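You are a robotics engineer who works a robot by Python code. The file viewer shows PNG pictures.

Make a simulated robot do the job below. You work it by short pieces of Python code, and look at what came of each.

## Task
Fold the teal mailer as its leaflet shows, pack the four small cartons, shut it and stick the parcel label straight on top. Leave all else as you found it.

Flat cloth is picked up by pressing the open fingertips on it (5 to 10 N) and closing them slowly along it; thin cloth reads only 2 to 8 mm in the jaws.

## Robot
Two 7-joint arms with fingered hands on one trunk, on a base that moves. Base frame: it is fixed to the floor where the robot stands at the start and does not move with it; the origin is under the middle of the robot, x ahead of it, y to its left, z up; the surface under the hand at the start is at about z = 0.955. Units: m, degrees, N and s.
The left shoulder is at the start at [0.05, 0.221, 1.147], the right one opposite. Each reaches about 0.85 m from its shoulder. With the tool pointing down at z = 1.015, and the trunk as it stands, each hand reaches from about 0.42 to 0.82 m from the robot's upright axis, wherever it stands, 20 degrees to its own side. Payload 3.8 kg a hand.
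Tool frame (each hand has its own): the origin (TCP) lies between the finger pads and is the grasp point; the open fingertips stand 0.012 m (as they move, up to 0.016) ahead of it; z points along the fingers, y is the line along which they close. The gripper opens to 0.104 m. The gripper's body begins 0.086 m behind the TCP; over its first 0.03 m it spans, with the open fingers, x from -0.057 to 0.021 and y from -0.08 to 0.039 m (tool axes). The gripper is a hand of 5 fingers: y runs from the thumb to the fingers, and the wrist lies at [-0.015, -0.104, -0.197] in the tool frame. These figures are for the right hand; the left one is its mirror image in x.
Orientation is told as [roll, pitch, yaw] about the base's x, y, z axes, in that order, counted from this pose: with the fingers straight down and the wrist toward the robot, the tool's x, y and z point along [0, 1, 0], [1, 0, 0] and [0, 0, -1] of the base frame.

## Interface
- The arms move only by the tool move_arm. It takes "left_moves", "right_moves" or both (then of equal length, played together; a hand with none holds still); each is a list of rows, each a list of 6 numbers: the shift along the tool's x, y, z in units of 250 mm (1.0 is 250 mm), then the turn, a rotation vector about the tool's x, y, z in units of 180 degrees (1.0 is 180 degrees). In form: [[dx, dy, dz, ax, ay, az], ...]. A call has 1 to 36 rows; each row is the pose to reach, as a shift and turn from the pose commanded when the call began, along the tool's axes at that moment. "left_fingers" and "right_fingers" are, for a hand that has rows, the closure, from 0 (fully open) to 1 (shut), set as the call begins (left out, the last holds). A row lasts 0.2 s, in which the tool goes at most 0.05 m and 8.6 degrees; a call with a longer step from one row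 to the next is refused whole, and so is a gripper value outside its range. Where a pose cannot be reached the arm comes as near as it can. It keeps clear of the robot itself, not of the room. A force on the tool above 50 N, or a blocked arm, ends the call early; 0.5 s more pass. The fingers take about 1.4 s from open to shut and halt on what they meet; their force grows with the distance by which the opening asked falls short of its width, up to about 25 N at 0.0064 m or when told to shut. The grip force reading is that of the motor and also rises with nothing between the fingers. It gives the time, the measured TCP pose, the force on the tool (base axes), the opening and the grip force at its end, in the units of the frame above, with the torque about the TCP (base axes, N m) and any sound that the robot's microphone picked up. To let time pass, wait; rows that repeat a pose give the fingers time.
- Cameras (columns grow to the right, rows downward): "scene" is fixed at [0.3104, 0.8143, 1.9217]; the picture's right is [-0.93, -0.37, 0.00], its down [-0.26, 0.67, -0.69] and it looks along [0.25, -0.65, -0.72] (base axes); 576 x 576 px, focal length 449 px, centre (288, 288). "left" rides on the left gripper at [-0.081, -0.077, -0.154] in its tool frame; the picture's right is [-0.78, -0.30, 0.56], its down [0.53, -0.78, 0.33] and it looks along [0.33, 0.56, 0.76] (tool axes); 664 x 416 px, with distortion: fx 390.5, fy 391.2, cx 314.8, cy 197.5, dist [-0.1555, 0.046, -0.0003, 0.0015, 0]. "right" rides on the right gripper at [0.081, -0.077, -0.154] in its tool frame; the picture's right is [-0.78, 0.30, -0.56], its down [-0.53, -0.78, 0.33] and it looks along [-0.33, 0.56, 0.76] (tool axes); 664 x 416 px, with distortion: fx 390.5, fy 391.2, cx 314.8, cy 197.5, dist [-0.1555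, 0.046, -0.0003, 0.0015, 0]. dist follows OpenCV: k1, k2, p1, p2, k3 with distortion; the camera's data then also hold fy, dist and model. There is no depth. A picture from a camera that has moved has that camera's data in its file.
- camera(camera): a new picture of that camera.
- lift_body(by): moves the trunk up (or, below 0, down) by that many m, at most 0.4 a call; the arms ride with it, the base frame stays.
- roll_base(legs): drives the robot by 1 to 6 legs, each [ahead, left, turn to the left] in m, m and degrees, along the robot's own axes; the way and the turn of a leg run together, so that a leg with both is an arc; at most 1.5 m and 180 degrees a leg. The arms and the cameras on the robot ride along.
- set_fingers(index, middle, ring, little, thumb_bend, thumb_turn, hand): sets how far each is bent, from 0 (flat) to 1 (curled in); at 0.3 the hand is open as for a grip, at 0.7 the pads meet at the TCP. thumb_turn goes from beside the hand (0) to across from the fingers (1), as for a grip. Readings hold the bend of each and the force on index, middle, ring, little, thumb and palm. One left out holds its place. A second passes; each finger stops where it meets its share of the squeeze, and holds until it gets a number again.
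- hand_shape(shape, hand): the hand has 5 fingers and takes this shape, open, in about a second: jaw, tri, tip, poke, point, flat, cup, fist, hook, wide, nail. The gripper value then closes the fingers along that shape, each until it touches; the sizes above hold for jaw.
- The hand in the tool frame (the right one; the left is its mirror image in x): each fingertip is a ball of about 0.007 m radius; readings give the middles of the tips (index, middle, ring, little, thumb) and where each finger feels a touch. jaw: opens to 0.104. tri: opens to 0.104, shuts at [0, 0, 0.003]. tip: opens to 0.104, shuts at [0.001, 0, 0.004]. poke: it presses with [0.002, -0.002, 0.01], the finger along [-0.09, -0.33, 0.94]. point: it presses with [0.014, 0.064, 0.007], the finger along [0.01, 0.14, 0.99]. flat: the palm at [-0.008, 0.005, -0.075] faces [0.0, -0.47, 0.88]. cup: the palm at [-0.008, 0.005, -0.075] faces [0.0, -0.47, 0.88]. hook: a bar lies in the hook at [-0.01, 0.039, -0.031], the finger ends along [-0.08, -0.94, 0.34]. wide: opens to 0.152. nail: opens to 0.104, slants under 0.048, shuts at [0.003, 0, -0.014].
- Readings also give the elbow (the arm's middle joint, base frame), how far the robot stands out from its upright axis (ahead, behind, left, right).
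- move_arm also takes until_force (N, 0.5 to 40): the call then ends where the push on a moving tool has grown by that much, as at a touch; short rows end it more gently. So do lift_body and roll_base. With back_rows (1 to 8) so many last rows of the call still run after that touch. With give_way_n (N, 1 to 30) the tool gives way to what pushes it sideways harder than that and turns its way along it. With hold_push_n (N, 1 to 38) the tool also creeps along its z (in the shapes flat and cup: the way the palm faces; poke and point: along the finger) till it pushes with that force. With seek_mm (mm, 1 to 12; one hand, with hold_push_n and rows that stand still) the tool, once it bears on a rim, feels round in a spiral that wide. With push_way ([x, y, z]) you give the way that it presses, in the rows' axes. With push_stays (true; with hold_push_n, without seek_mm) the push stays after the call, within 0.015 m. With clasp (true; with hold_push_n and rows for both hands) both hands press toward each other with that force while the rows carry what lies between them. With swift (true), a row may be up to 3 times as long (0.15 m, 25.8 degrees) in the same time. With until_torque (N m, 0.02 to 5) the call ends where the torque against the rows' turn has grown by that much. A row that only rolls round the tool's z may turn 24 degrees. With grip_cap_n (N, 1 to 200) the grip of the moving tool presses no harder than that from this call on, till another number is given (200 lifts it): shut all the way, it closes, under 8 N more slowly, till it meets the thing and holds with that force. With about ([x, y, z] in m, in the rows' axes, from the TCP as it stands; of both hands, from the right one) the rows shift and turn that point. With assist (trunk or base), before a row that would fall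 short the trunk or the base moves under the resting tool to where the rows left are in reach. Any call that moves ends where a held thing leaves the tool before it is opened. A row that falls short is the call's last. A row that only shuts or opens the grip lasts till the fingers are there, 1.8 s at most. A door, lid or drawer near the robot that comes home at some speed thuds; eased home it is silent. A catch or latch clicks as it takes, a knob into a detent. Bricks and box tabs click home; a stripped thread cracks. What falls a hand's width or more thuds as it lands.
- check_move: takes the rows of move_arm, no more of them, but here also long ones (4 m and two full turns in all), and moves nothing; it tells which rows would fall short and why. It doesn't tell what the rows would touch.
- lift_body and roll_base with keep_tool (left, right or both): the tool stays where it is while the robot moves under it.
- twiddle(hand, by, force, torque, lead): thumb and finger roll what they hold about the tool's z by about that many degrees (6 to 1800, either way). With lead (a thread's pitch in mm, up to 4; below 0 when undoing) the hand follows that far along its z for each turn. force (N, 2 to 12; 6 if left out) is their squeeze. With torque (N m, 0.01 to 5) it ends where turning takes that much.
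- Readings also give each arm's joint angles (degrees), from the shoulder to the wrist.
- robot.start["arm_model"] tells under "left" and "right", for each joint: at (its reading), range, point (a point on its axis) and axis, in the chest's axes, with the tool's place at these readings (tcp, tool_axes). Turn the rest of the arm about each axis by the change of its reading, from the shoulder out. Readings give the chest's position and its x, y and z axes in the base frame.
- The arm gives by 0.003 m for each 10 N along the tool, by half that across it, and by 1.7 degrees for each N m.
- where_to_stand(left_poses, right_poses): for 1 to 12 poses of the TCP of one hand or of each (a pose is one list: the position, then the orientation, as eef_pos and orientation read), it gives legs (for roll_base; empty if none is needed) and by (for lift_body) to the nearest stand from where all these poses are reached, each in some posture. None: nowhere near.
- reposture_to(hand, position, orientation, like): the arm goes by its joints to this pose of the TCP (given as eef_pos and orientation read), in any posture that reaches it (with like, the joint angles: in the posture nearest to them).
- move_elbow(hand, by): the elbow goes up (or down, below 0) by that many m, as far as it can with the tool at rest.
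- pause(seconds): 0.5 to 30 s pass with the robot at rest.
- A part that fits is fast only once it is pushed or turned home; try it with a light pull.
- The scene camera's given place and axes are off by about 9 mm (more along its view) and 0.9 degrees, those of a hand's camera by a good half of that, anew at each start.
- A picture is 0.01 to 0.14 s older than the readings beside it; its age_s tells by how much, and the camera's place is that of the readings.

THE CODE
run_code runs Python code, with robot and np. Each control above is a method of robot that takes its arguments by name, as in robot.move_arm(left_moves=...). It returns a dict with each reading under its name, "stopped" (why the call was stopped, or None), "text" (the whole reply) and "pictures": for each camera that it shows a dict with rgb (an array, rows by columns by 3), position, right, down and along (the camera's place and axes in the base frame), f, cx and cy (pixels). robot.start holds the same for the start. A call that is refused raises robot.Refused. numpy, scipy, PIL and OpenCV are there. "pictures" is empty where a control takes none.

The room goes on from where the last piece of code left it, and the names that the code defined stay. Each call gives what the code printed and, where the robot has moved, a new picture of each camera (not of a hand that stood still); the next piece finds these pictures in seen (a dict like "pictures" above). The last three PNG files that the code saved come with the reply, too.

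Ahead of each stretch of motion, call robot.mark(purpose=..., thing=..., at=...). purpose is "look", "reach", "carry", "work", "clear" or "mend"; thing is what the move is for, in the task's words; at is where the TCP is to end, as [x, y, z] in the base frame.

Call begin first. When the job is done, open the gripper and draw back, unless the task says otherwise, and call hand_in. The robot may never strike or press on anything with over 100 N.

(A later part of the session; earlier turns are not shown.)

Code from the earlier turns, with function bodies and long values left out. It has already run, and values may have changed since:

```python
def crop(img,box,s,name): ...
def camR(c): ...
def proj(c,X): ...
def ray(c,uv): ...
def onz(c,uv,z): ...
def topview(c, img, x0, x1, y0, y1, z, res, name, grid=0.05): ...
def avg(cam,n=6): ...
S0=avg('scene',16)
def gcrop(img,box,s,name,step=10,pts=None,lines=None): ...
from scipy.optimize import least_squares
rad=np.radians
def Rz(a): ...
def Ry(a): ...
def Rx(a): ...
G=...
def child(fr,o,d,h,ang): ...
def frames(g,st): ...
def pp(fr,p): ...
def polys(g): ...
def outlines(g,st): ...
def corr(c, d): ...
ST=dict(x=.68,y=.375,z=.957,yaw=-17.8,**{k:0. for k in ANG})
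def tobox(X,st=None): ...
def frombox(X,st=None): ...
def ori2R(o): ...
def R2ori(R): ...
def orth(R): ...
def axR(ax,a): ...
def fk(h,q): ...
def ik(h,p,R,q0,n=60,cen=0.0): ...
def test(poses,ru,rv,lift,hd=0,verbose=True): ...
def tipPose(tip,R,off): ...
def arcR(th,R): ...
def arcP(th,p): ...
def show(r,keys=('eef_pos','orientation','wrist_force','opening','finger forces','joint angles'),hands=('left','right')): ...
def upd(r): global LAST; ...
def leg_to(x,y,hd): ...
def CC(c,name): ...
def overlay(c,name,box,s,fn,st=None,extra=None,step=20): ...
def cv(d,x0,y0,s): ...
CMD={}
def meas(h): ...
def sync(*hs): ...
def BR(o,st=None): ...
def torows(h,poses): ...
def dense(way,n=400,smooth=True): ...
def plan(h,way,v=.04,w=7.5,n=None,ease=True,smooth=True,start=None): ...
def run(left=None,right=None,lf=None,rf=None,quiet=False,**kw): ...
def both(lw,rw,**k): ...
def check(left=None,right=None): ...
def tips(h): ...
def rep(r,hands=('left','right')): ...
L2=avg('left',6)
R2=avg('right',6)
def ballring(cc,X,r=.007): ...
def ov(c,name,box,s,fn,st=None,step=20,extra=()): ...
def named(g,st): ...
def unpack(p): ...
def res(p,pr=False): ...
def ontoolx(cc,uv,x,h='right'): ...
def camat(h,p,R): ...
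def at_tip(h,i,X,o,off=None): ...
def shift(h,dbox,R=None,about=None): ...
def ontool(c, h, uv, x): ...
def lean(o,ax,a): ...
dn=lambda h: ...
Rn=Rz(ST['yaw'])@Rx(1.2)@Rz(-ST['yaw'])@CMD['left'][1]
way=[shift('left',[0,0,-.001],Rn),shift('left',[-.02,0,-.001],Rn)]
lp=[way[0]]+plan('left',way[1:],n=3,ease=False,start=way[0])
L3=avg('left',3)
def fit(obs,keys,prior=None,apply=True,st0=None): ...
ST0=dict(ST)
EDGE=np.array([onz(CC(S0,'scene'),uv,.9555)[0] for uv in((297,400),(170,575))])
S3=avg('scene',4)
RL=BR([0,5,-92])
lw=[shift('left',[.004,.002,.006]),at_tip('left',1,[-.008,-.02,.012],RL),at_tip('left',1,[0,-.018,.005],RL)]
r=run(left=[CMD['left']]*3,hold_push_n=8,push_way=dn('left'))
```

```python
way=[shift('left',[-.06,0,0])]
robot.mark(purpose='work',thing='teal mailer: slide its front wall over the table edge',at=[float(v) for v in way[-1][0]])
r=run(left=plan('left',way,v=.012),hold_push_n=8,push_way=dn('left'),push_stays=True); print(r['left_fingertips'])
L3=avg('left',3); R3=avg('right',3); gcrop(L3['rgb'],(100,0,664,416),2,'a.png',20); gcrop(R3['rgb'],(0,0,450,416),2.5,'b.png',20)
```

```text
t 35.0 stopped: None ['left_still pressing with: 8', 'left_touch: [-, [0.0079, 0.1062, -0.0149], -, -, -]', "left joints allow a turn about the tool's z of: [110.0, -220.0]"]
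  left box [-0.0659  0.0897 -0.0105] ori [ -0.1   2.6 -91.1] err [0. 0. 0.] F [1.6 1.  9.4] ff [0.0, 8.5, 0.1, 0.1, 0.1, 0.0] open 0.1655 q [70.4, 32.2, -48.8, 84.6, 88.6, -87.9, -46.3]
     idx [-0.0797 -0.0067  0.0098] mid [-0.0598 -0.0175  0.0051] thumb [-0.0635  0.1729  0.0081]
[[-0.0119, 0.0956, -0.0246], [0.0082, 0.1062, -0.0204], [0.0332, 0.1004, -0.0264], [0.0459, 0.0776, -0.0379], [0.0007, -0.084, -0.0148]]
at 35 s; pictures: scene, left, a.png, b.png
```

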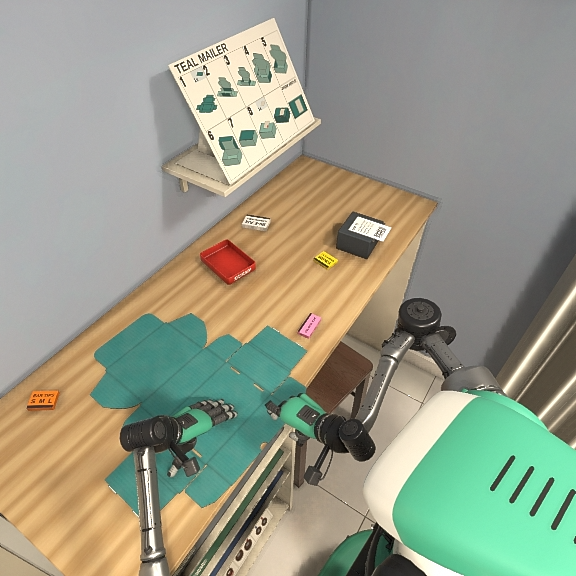

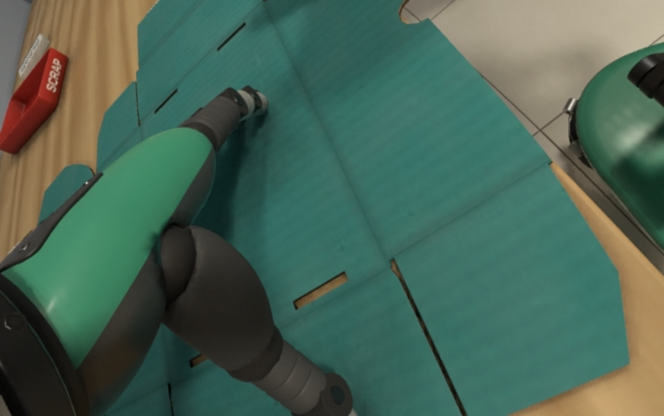

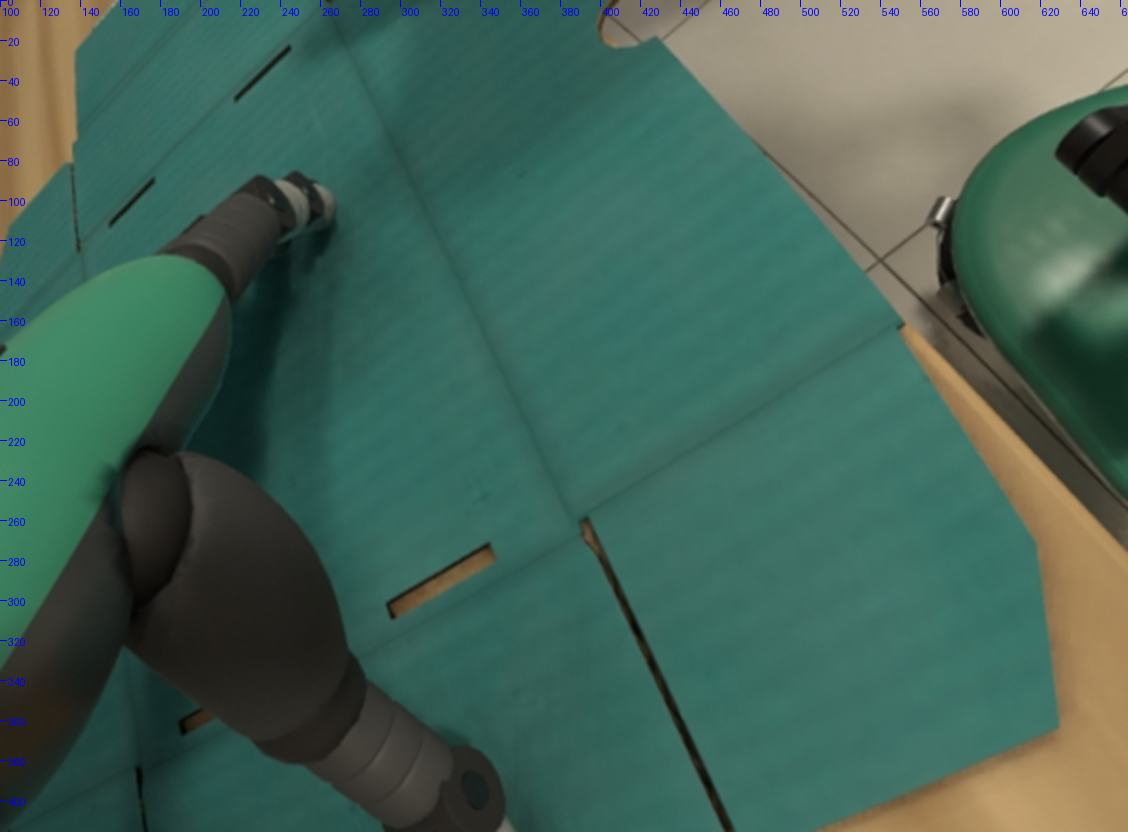

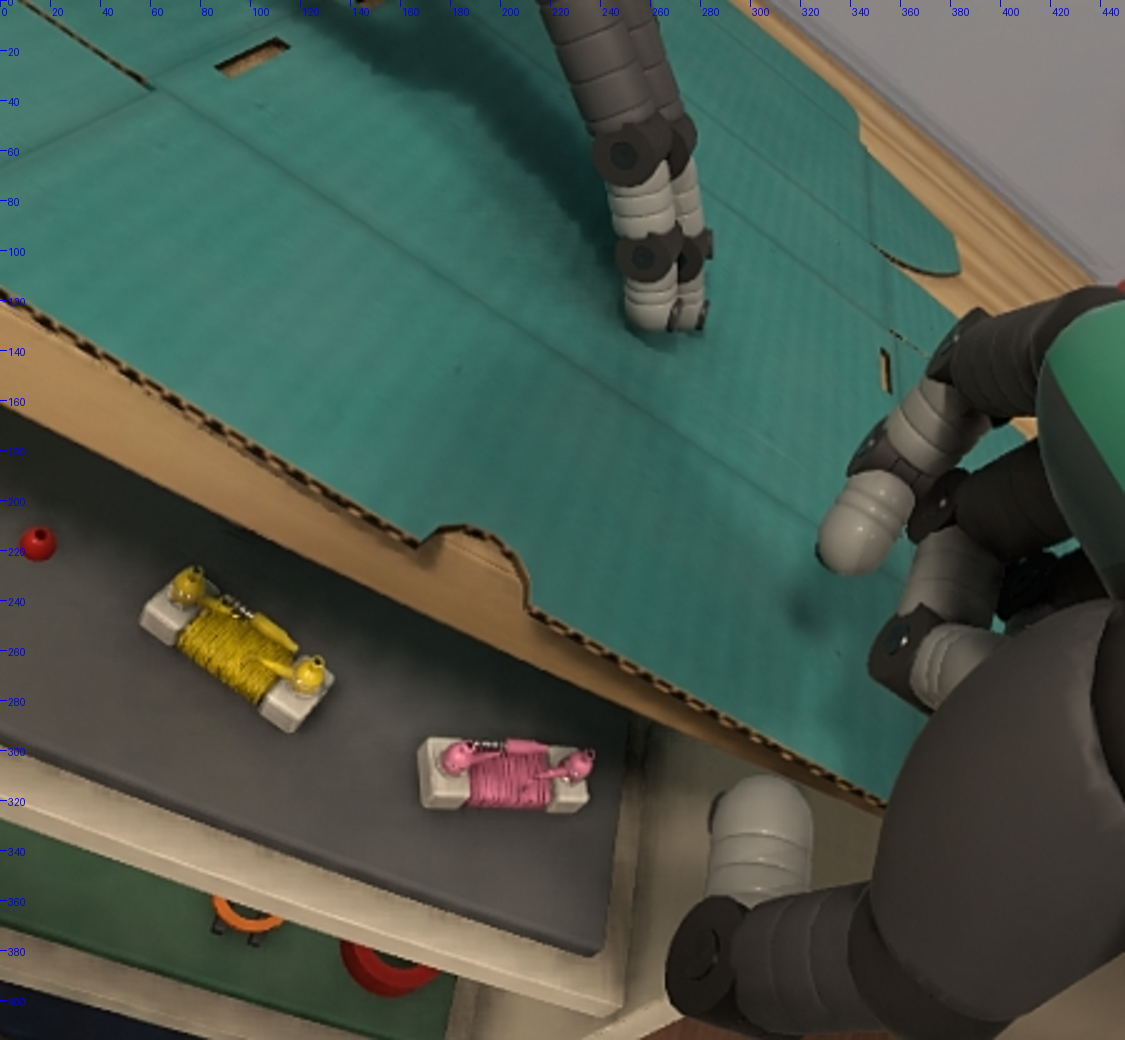

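```python
fit([('left',L3,cv(dict(slotFL=(441,580),topFL=(904,324),e2FL=(1037,543),e1FL=(1059,727),nL=(657,37),slotFR=(263,73),slotBR=(132,203)),100,0,2)),
     ('right',R3,cv(dict(slotFL=(252,57),nL=(418,543),nR=(529,602),slotFR=(886,371)),0,0,2.5))],['x','y','yaw'])
# table's upper edge from earlier hand pictures
E1=onz(CC(R2,'right'),[(0,818/3),(400/3,1020/3)],.9555); E2=onz(CC(L2,'left'),[(200+1000/3,112/3),(200+1391/3,358/3)],.9555)
print(tobox(E1).round(4),tobox(E2).round(4)); EDGE=np.r_[E1,E2]
print(tobox(tips('right')).round(4),tobox(tips('left')).round(4))
```

```text
fit rms 4.96 {'x': '0.6436+-0.0005', 'y': '0.3929+-0.0004', 'yaw': '-15.7+-0.2'}
[[-0.1472  0.055  -0.0018]
 [-0.1438 -0.0053 -0.0018]] [[-0.139  -0.022  -0.0018]
 [-0.1481  0.0632 -0.0018]]
[[-0.1369 -0.0537  0.0427]
 [-0.1782 -0.0618  0.0612]
 [-0.1844 -0.0782  0.0674]
 [-0.1893 -0.0882  0.0743]
 [-0.1892 -0.0506  0.0221]] [[-0.049  -0.0118  0.0098]
 [-0.0291 -0.0225  0.0051]
 [-0.004  -0.0173  0.0113]
 [ 0.0091  0.0047  0.0238]
 [-0.0338  0.1679  0.0081]]
at 35 s; pictures: none, as the robot has not moved
```

```python
fit([('left',L3,cv(dict(slotFL=(441,580),topFL=(904,324),e2FL=(1037,543),e1FL=(1059,727),nL=(657,37),slotFR=(263,73),slotBR=(132,203)),100,0,2)),
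     ('right',R3,cv(dict(slotFL=(252,57),nL=(418,543),nR=(529,602),slotBR=(886,371)),0,0,2.5))],['x','y','yaw'])
print(tobox(EDGE).round(4)); print(tobox(tips('right')).round(4),tobox(tips('left')).round(4))
ov(R3,'right',(0,0,450,416),2.5,'b.png',extra=[EDGE[[0,1]]])
```

```text
fit rms 0.28 {'x': '0.6397+-0.0005', 'y': '0.3906+-0.0003', 'yaw': '-17.0+-0.2'}
[[-0.1453  0.0549 -0.0018]
 [-0.1406 -0.0053 -0.0018]
 [-0.1354 -0.0219 -0.0018]
 [-0.1465  0.0631 -0.0018]]
[[-0.1326 -0.0535  0.0427]
 [-0.1737 -0.0626  0.0612]
 [-0.1795 -0.0791  0.0674]
 [-0.1841 -0.0892  0.0743]
 [-0.1849 -0.0516  0.0221]] [[-0.0456 -0.0096  0.0098]
 [-0.0255 -0.0198  0.0051]
 [-0.0005 -0.0141  0.0113]
 [ 0.012   0.0083  0.0238]
 [-0.0346  0.1704  0.0081]]
at 35 s; pictures: b.png
```

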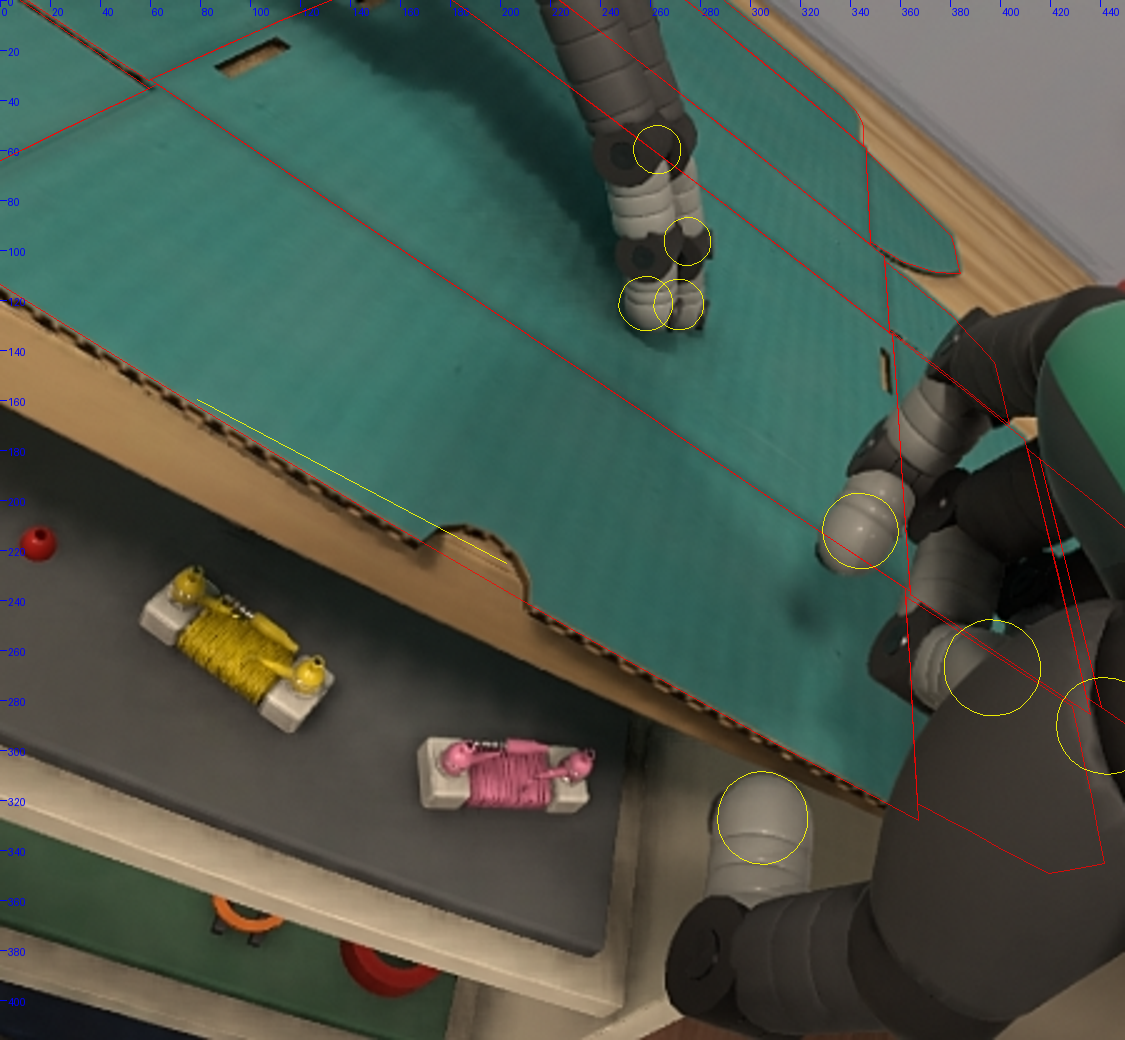

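```python
def plane(c,n,uvs):
    cc=CC(c,n); d=ray(cc,uvs); nn=np.cross(d[0],d[1]); nn/=np.linalg.norm(nn); return nn,nn@cc['position']
pl=[plane(R3,'right',[(0,402/2.5),(640/2.5,715/2.5)]),plane(R2,'right',[(0,888/3),(400/3,1085/3)])]
for v in(0,-.05,-.085):
    ev=Rz(ST['yaw'])[:,1]; X=np.linalg.solve(np.array([pl[0][0],pl[1][0],ev]),[pl[0][1],pl[1][1],ev@frombox([0,v,0])]); print(tobox(X).round(4))
sync('right')
def wallF(th,r,v,off=.0085): # ball centre on the outer face of the front wall
    t=rad(th); return [-G['a']-r*np.cos(t)-off*np.sin(t),v,r*np.sin(t)-off*np.cos(t)]
V=-.08
app=[at_tip('right',4,[-.168,V+.008,.004],[0,-22,0]),at_tip('right',4,[-.160,V,-.012],[0,-22,0]),at_tip('right',4,[-.1445,V,-.012],[0,-22,0])]
arc=[at_tip('right',4,wallF(th,r_,V),[0,p_,0]) for th,r_,p_ in((4,.0705,-22),(12,.068,-21),(22,.065,-19),(35,.063,-16),(50,.062,-13),(65,.062,-10),(80,.062,-8),(95,.062,-6),(110,.062,-5))]
check(right=app+arc)
```

```text
[-0.1424 -0.     -0.0232]
[-0.1393 -0.05   -0.0217]
[-0.1372 -0.085  -0.0207]
check: every row is in reach
right fingertips at the last pose, as now bent (base frame): [[0.611, 0.315, 1.021], [0.575, 0.316, 1.051], [0.567, 0.301, 1.059], [0.562, 0.291, 1.066], [0.557, 0.333, 1.017]]
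at 35 s; pictures: scene
```

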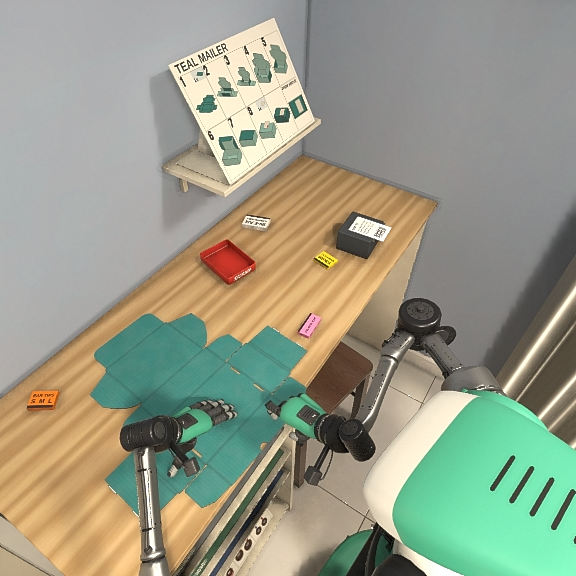

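```python
sync()
V=-.083
app=[at_tip('right',4,[-.172,V+.012,.004],[0,-22,0]),at_tip('right',4,[-.162,V,-.012],[0,-22,0]),at_tip('right',4,[-.1462,V,-.012],[0,-22,0])]
lw=[shift('left',[.002,0,.007]),shift('left',[.015,.003,.010]),shift('left',[.029,.005,.007]),shift('left',[.031,.005,0.001])]
lp,rp=both(lw,app,v=.015)
robot.mark(purpose='reach',thing='teal mailer: front wall',at=[float(v) for v in app[-1][0]])
r=run(lp,rp); print(r['right_fingertips'])
R3=avg('right',3); ov(R3,'right',(100,150,450,416),3,'b.png')
```

```text
t 36.7 stopped: None ['left_touch: [-, [0.0106, 0.1085, -0.0169], -, -, -]', 'right_touch: [[0.0048, 0.0235, -0.0067], -, -, -, -]', "left joints allow a turn about the tool's z of: [50.0, -220.0]", "right joints allow a turn about the tool's z of: [290.0, -70.0]"]
  left box [-0.0051  0.0923 -0.0094] ori [ -0.3   3.4 -90.4] err [-1.5  0.1  0.1] F [0.2 1.2 6.7] ff [0.0, 6.9, 0.0, 0.0, 0.0, 0.1] open 0.1655 q [74.1, 27.8, -49.5, 74.1, 87.9, -89.7, -52.1]
     idx [-0.0176 -0.0046  0.0096] mid [ 0.0053 -0.0171  0.0051] thumb [-0.0037  0.1752  0.0104]
  right box [-0.1139 -0.0854 -0.0156] ori [ -0.  -22.2   0.1] err [-0.1 -0.3 -0.5] F [-1.2  1.1  2.4] ff [2.5, 0.1, 0.1, 0.1, 0.1, 0.0] open 0.0424 q [92.2, 50.0, -98.0, 139.8, -161.2, 87.8, -85.4]
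     idx [-0.0948 -0.0833  0.0084] mid [-0.1351 -0.0941  0.0266] thumb [-0.1463 -0.0833 -0.0126]
[[0.002, 0.0267, -0.015], [-0.0087, -0.0037, -0.0471], [-0.0253, -0.0065, -0.0549], [-0.0355, -0.0081, -0.0629], [0.0021, -0.0289, -0.015]]
at 37 s; pictures: scene, right, left, b.png
```

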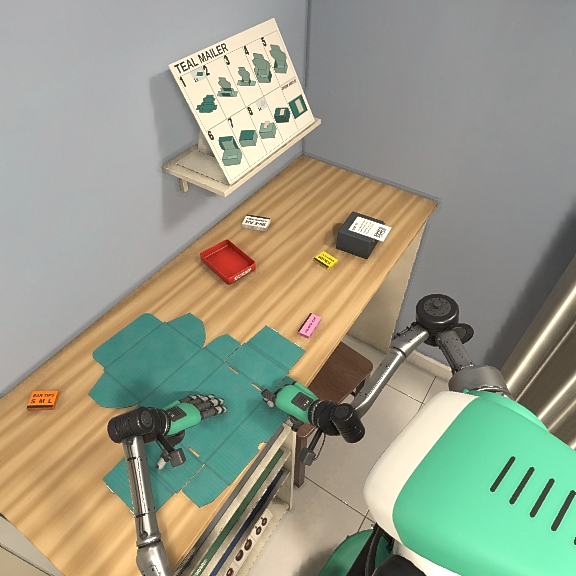

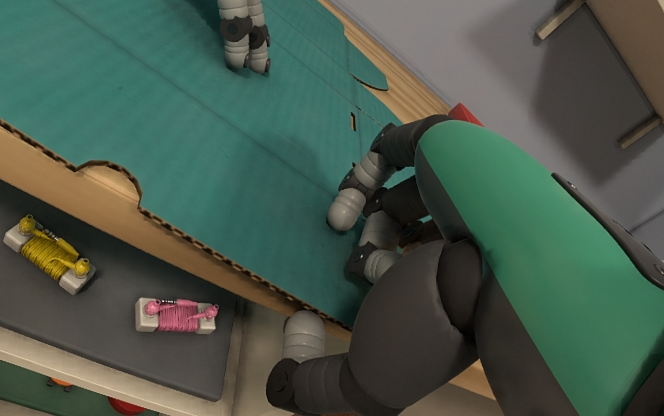

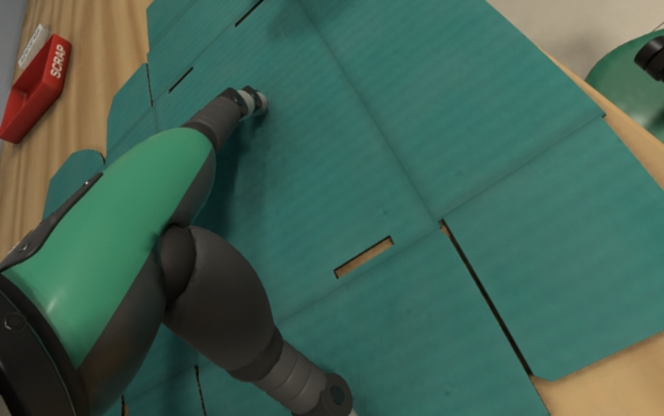

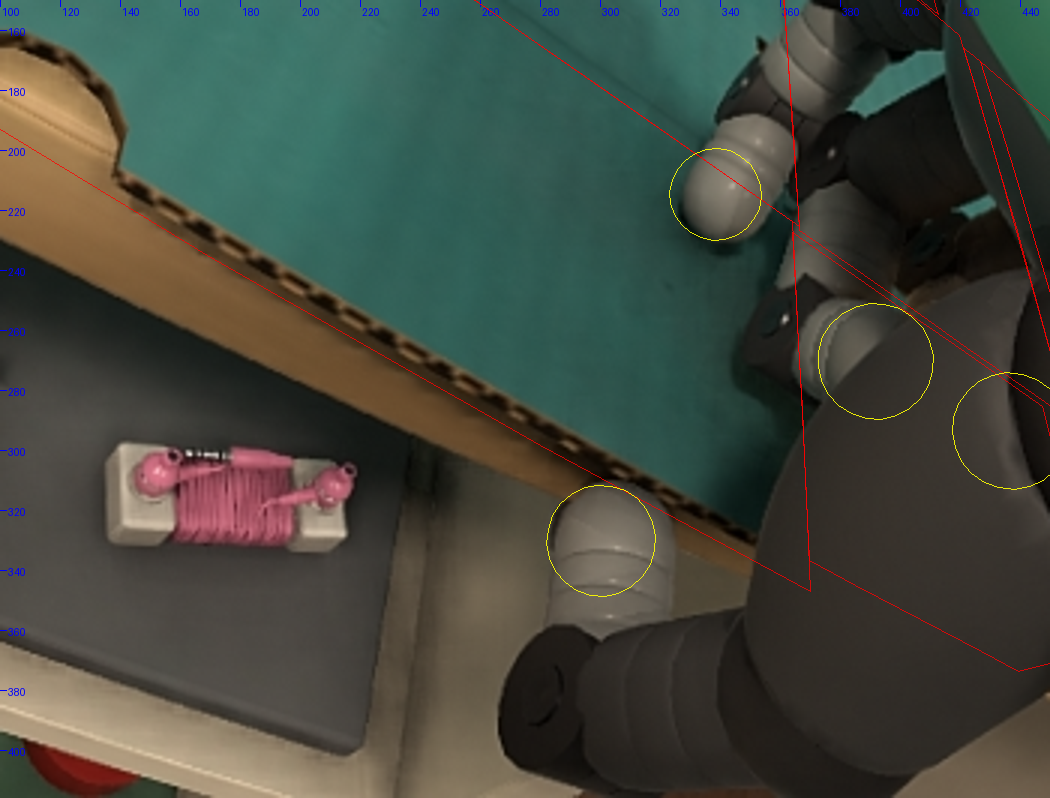

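```python
def moveST(du=0,dv=0,dyaw=0):
    X=frombox([du,dv,0]); ST['x'],ST['y']=float(X[0]),float(X[1]); ST['yaw']+=dyaw
moveST(.0025)
pts=[([-.1472,V,-.0095],-22),([-.1468,V,-.004],-22),([-.1450,V,.002],-22),([-.142,V,.009],-21),(wallF(23,.065,V),-19),(wallF(31,.063,V),-17),(wallF(35,.063,V),-16)]
rp=[at_tip('right',4,X,[0,p_,0]) for X,p_ in pts]; rp+=[rp[-1]]*2
robot.mark(purpose='work',thing='teal mailer: fold the front wall up',at=[float(v) for v in at_tip('right',4,wallF(100,.062,V),[0,-6,0])[0]])
r=run(right=rp); print(r['right_fingertips'],r['left_finger forces'])
```

```text
t 39.0 stopped: None ['left_mean force: [4.33, -1.14, 8.97]', 'left_touch: [-, [0.0089, 0.108, -0.0184], -, -, [-0.0012, -0.0836, -0.0077]]', 'right_mean force: [-4.56, 0.64, -2.9]', 'right_touch: [-, -, -, -, [0.0027, -0.0249, -0.0193]]', "right joints allow a turn about the tool's z of: [290.0, -60.0]"]
  right box [-0.1013 -0.0851  0.0218] ori [  0.  -15.9   0.2] err [-2.5  0.  -0.9] F [-5.3 -0.4 -2.9] ff [0.0, 0.1, 0.0, 0.0, 4.6, 0.0] open 0.0426 q [97.0, 49.5, -90.4, 135.2, -144.2, 86.1, -92.5]
     idx [-0.0778 -0.0838  0.0419] mid [-0.1177 -0.0938  0.0661] thumb [-0.1332 -0.0831  0.0283]
[[0.0012, 0.0281, -0.0129], [-0.0087, -0.0037, -0.0471], [-0.0253, -0.0065, -0.0549], [-0.0355, -0.0081, -0.0629], [0.0021, -0.0289, -0.015]] [0.1, 7.8, 0.0, 0.0, 0.9, 0.0]
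at 39 s; pictures: scene, right
```

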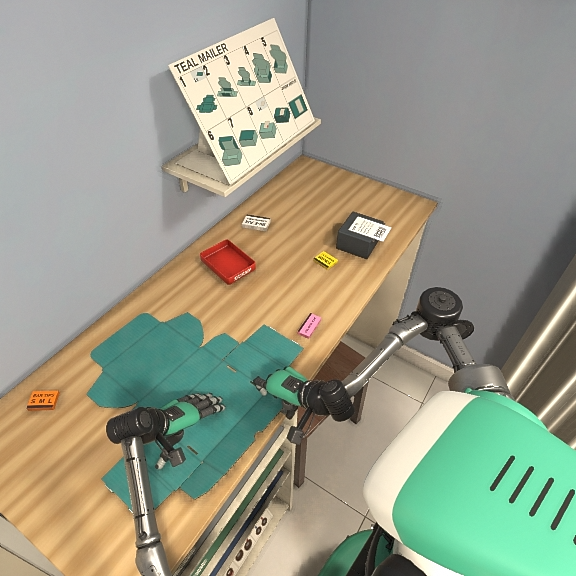

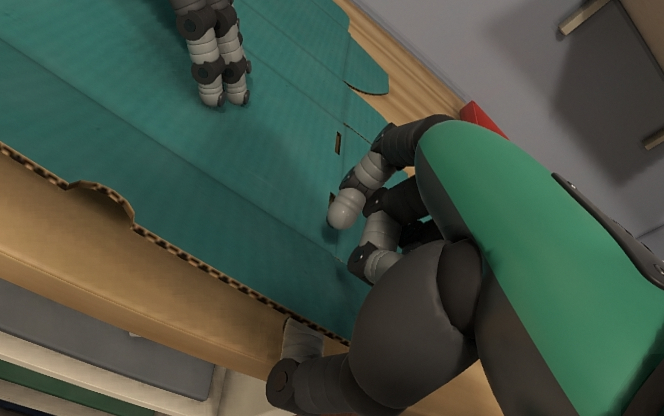

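```python
L3=avg('left',3); R3=avg('right',3); S3=avg('scene',4); ST['F']=30
ov(L3,'left',(100,0,664,416),2,'a.png'); ov(R3,'right',(0,0,450,416),2.5,'b.png'); ov(S3,'scene',(70,295,315,525),5,'c.png')
```

```text
at 39 s; pictures: a.png, b.png, c.png
```

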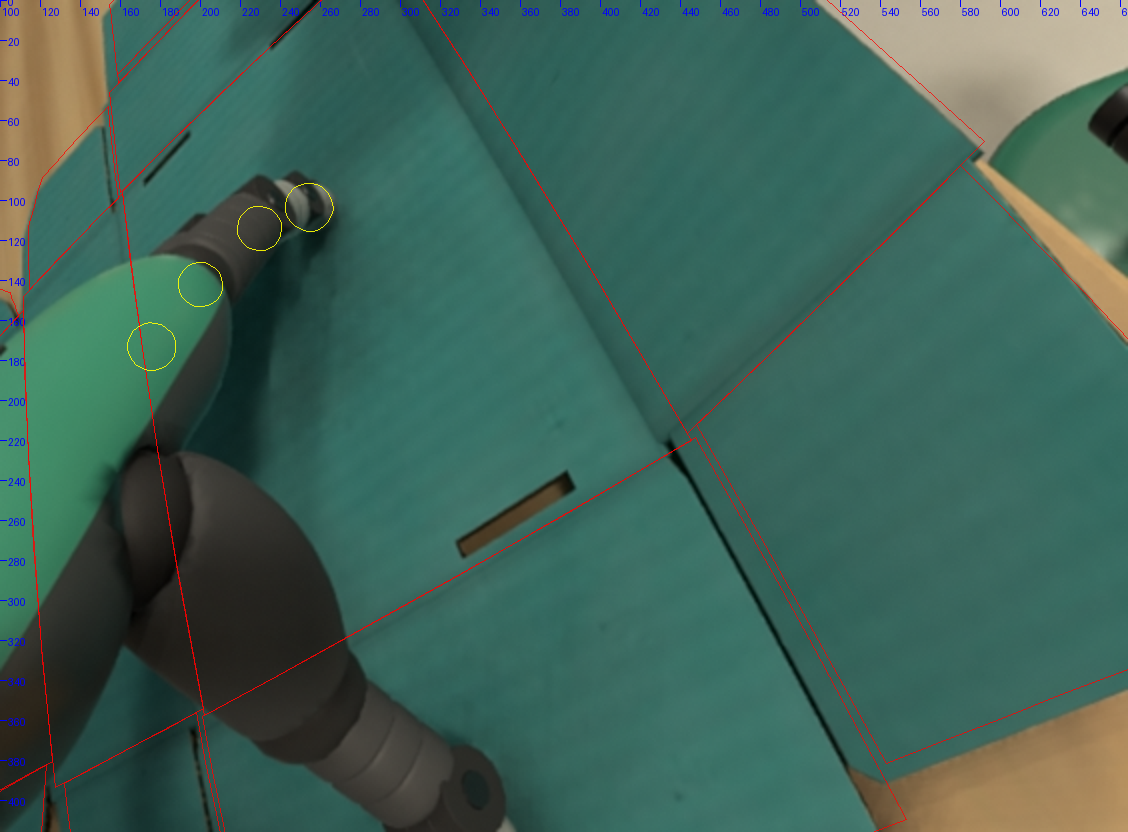

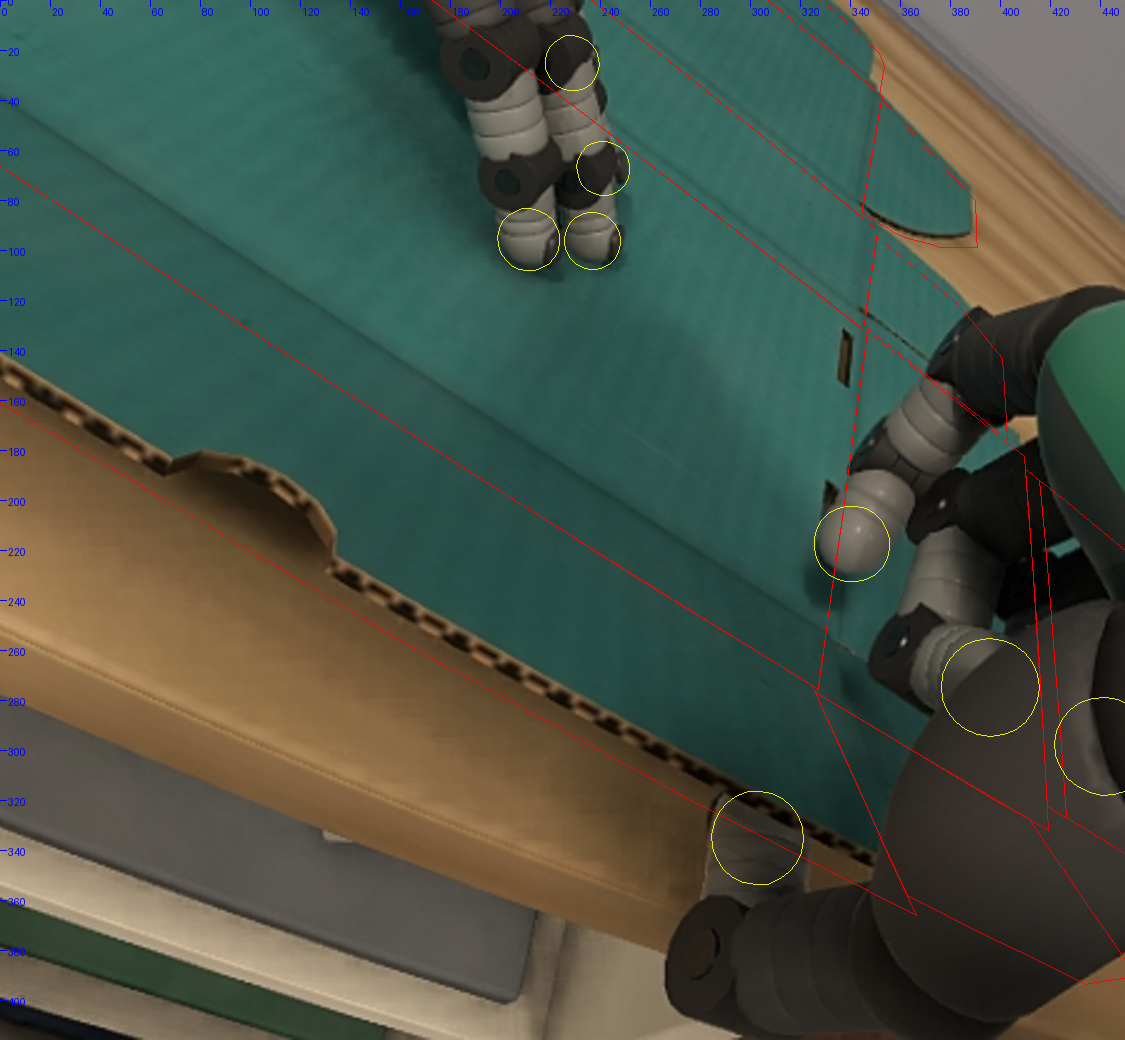

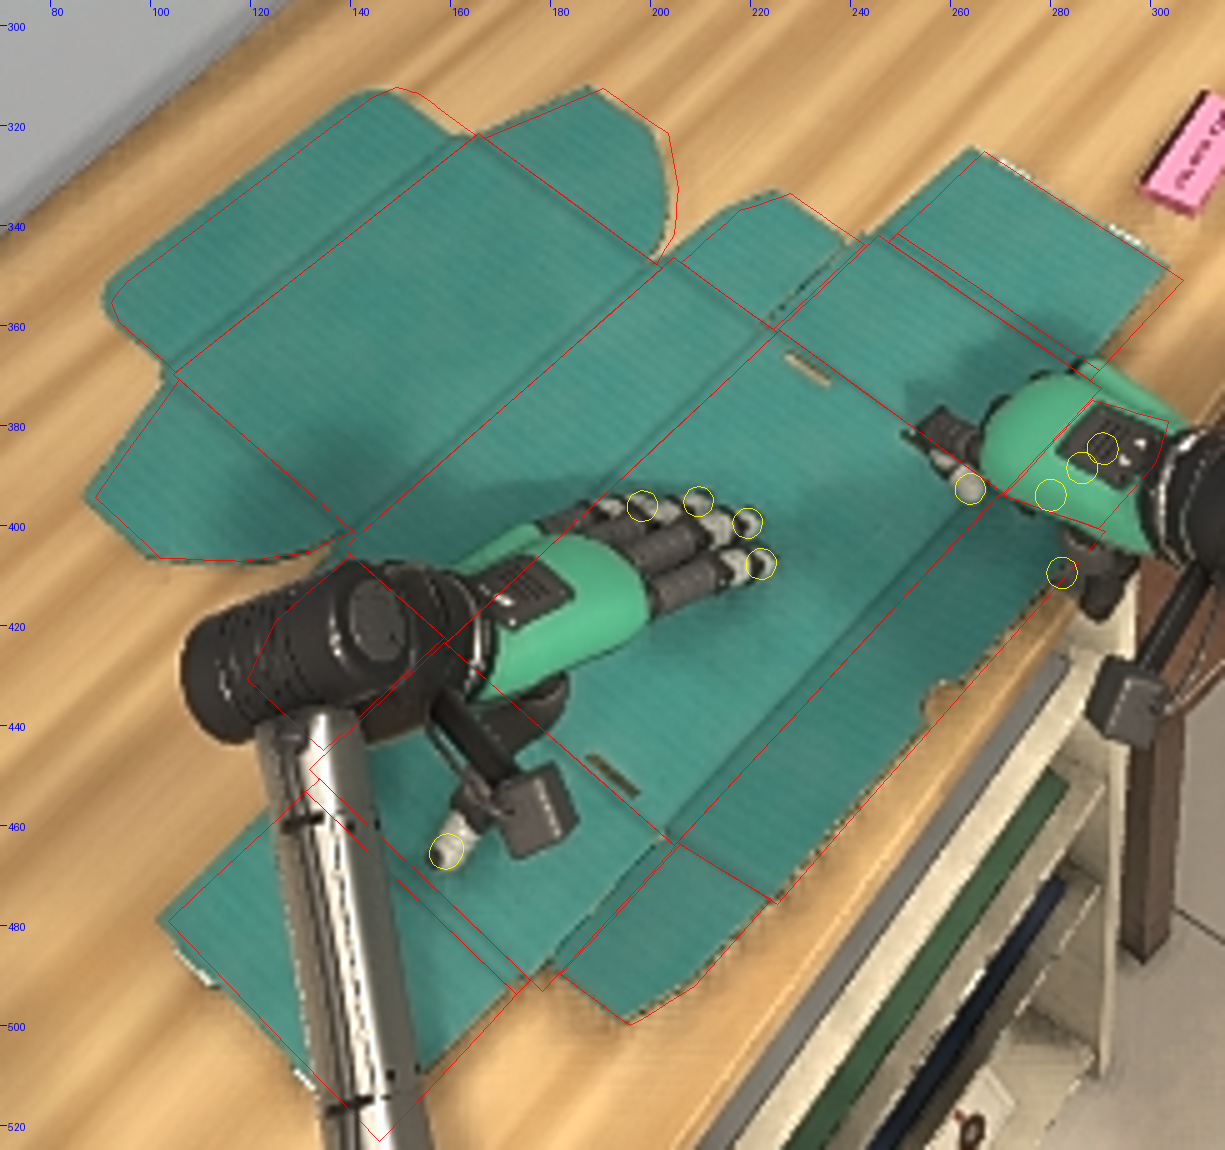

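```python
fit([('left',L3,cv(dict(slotFL=(516,514),topFL=(984,152),slotBR=(167,158)),100,0,2)),
     ('right',R3,cv(dict(nL=(168,463),nR=(331,562),slotBR=(845,358),d2R=(971,232)),0,0,2.5)),
     ('scene',S3,cv(dict(slotFL=(613,775),slotBR=(808,369),innBR=(972,146),innFR=(1170,266),innBL=(156,920),d1R=(587,86),d1L=(82,494),e1FL=(630,1026),topFL=(775,903)),70,295,5))],['x','y','yaw','F'])
print(tobox(tips('right'))[4])
```

```text
fit rms 1.49 {'x': '0.6477+-0.0004', 'y': '0.3905+-0.0003', 'yaw': '-16.4+-0.1', 'F': '29.1+-0.4'}
[-0.13924263 -0.08389954  0.0283268 ]
at 39 s; pictures: none, as the robot has not moved
```

```python
sync('left')
Rn=Rz(ST['yaw'])@Rx(1.5)@Rz(-ST['yaw'])@CMD['left'][1]
robot.mark(purpose='work',thing='teal mailer: hold its floor down',at=[float(v) for v in CMD['left'][0]])
r=run(left=[shift('left',[0,0,-.002],Rn)]*3,hold_push_n=18,push_way=dn('left'),push_stays=True); print(r['left_fingertips'])
V=-.083
pts=[(38,.0695,-15),(47,.0685,-14),(57,.067,-12),(67,.066,-11),(77,.065,-9),(87,.064,-8),(97,.063,-7),(107,.062,-6),(115,.0615,-5)]
rp=[at_tip('right',4,wallF(th,r_,V),[0,p_,0]) for th,r_,p_ in pts]
robot.mark(purpose='work',thing='teal mailer: fold the front wall up',at=[float(v) for v in rp[-1][0]])
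r=run(right=rp); print(r['right_fingertips'],r['left_finger forces'],r['left_wrist_force'])
L3=avg('left',3); R3=avg('right',3); S3=avg('scene',4); ST['F']=105
ov(L3,'left',(100,0,664,416),2,'a.png'); ov(R3,'right',(0,0,450,416),2.5,'b.png'); ov(S3,'scene',(70,295,315,525),5,'c.png')
```

```text
t 40.2 stopped: None ['left_mean force: [2.24, 2.68, 13.4]', 'left_still pressing with: 18', 'left_touch: [[-0.012, 0.0962, -0.0185], [0.0106, 0.11, -0.0189], -, -, [-0.0004, -0.0832, -0.0084]]', 'right_mean force: [-1.78, -1.21, -3.78]', 'right_touch: [-, -, -, -, [0.0021, -0.0237, -0.0194]]', "left joints allow a turn about the tool's z of: [50.0, -220.0]"]
  left box [-0.0107  0.0908 -0.0122] ori [  0.4   3.5 -89.9] err [0. 0. 0.] F [ 0.9  3.2 15.1] ff [3.6, 10.5, 0.0, 0.0, 0.5, 0.0] open 0.1652 q [73.7, 28.2, -49.4, 74.6, 87.3, -88.7, -51.4]
     idx [-0.0223 -0.0059  0.0061] mid [ 0.0006 -0.0195  0.0048] thumb [-0.0102  0.1737  0.0077]
[[-0.0116, 0.0954, -0.0242], [0.0113, 0.109, -0.0236], [0.0332, 0.1004, -0.0264], [0.0459, 0.0776, -0.0379], [0.0007, -0.084, -0.0148]]
t 42.5 stopped: None ['left_still pressing with: 18', 'left_touch: [[-0.0119, 0.0962, -0.02], [0.0115, 0.1101, -0.0212], -, -, [-0.0001, -0.0842, -0.0097]]', 'right_touch: [-, -, -, -, [0.0016, -0.0236, -0.0073]]', "right joints allow a turn about the tool's z of: [300.0, -40.0]"]
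  right box [-0.0306 -0.0844  0.0493] ori [ 0.2 -5.2 -0.1] err [-4.2  0.9  1.7] F [-3.3 -1.6  0.5] ff [0.0, 0.0, 0.1, 0.0, 2.9, 0.0] open 0.0423 q [100.3, 41.8, -84.6, 111.2, -125.1, 80.3, -109.6]
     idx [-0.0037 -0.0833  0.0647] mid [-0.0385 -0.0932  0.0959] thumb [-0.0607 -0.0804  0.0615]
[[0.0012, 0.0281, -0.0129], [-0.0087, -0.0037, -0.0471], [-0.0253, -0.0065, -0.0549], [-0.0355, -0.0081, -0.0629], [0.004, -0.0289, -0.0148]] [2.5, 12.6, 0.0, 0.0, 3.4, 0.0] [3.1, 2.4, 18.2]
at 43 s; pictures: scene, right, left, a.png, b.png, c.png
```

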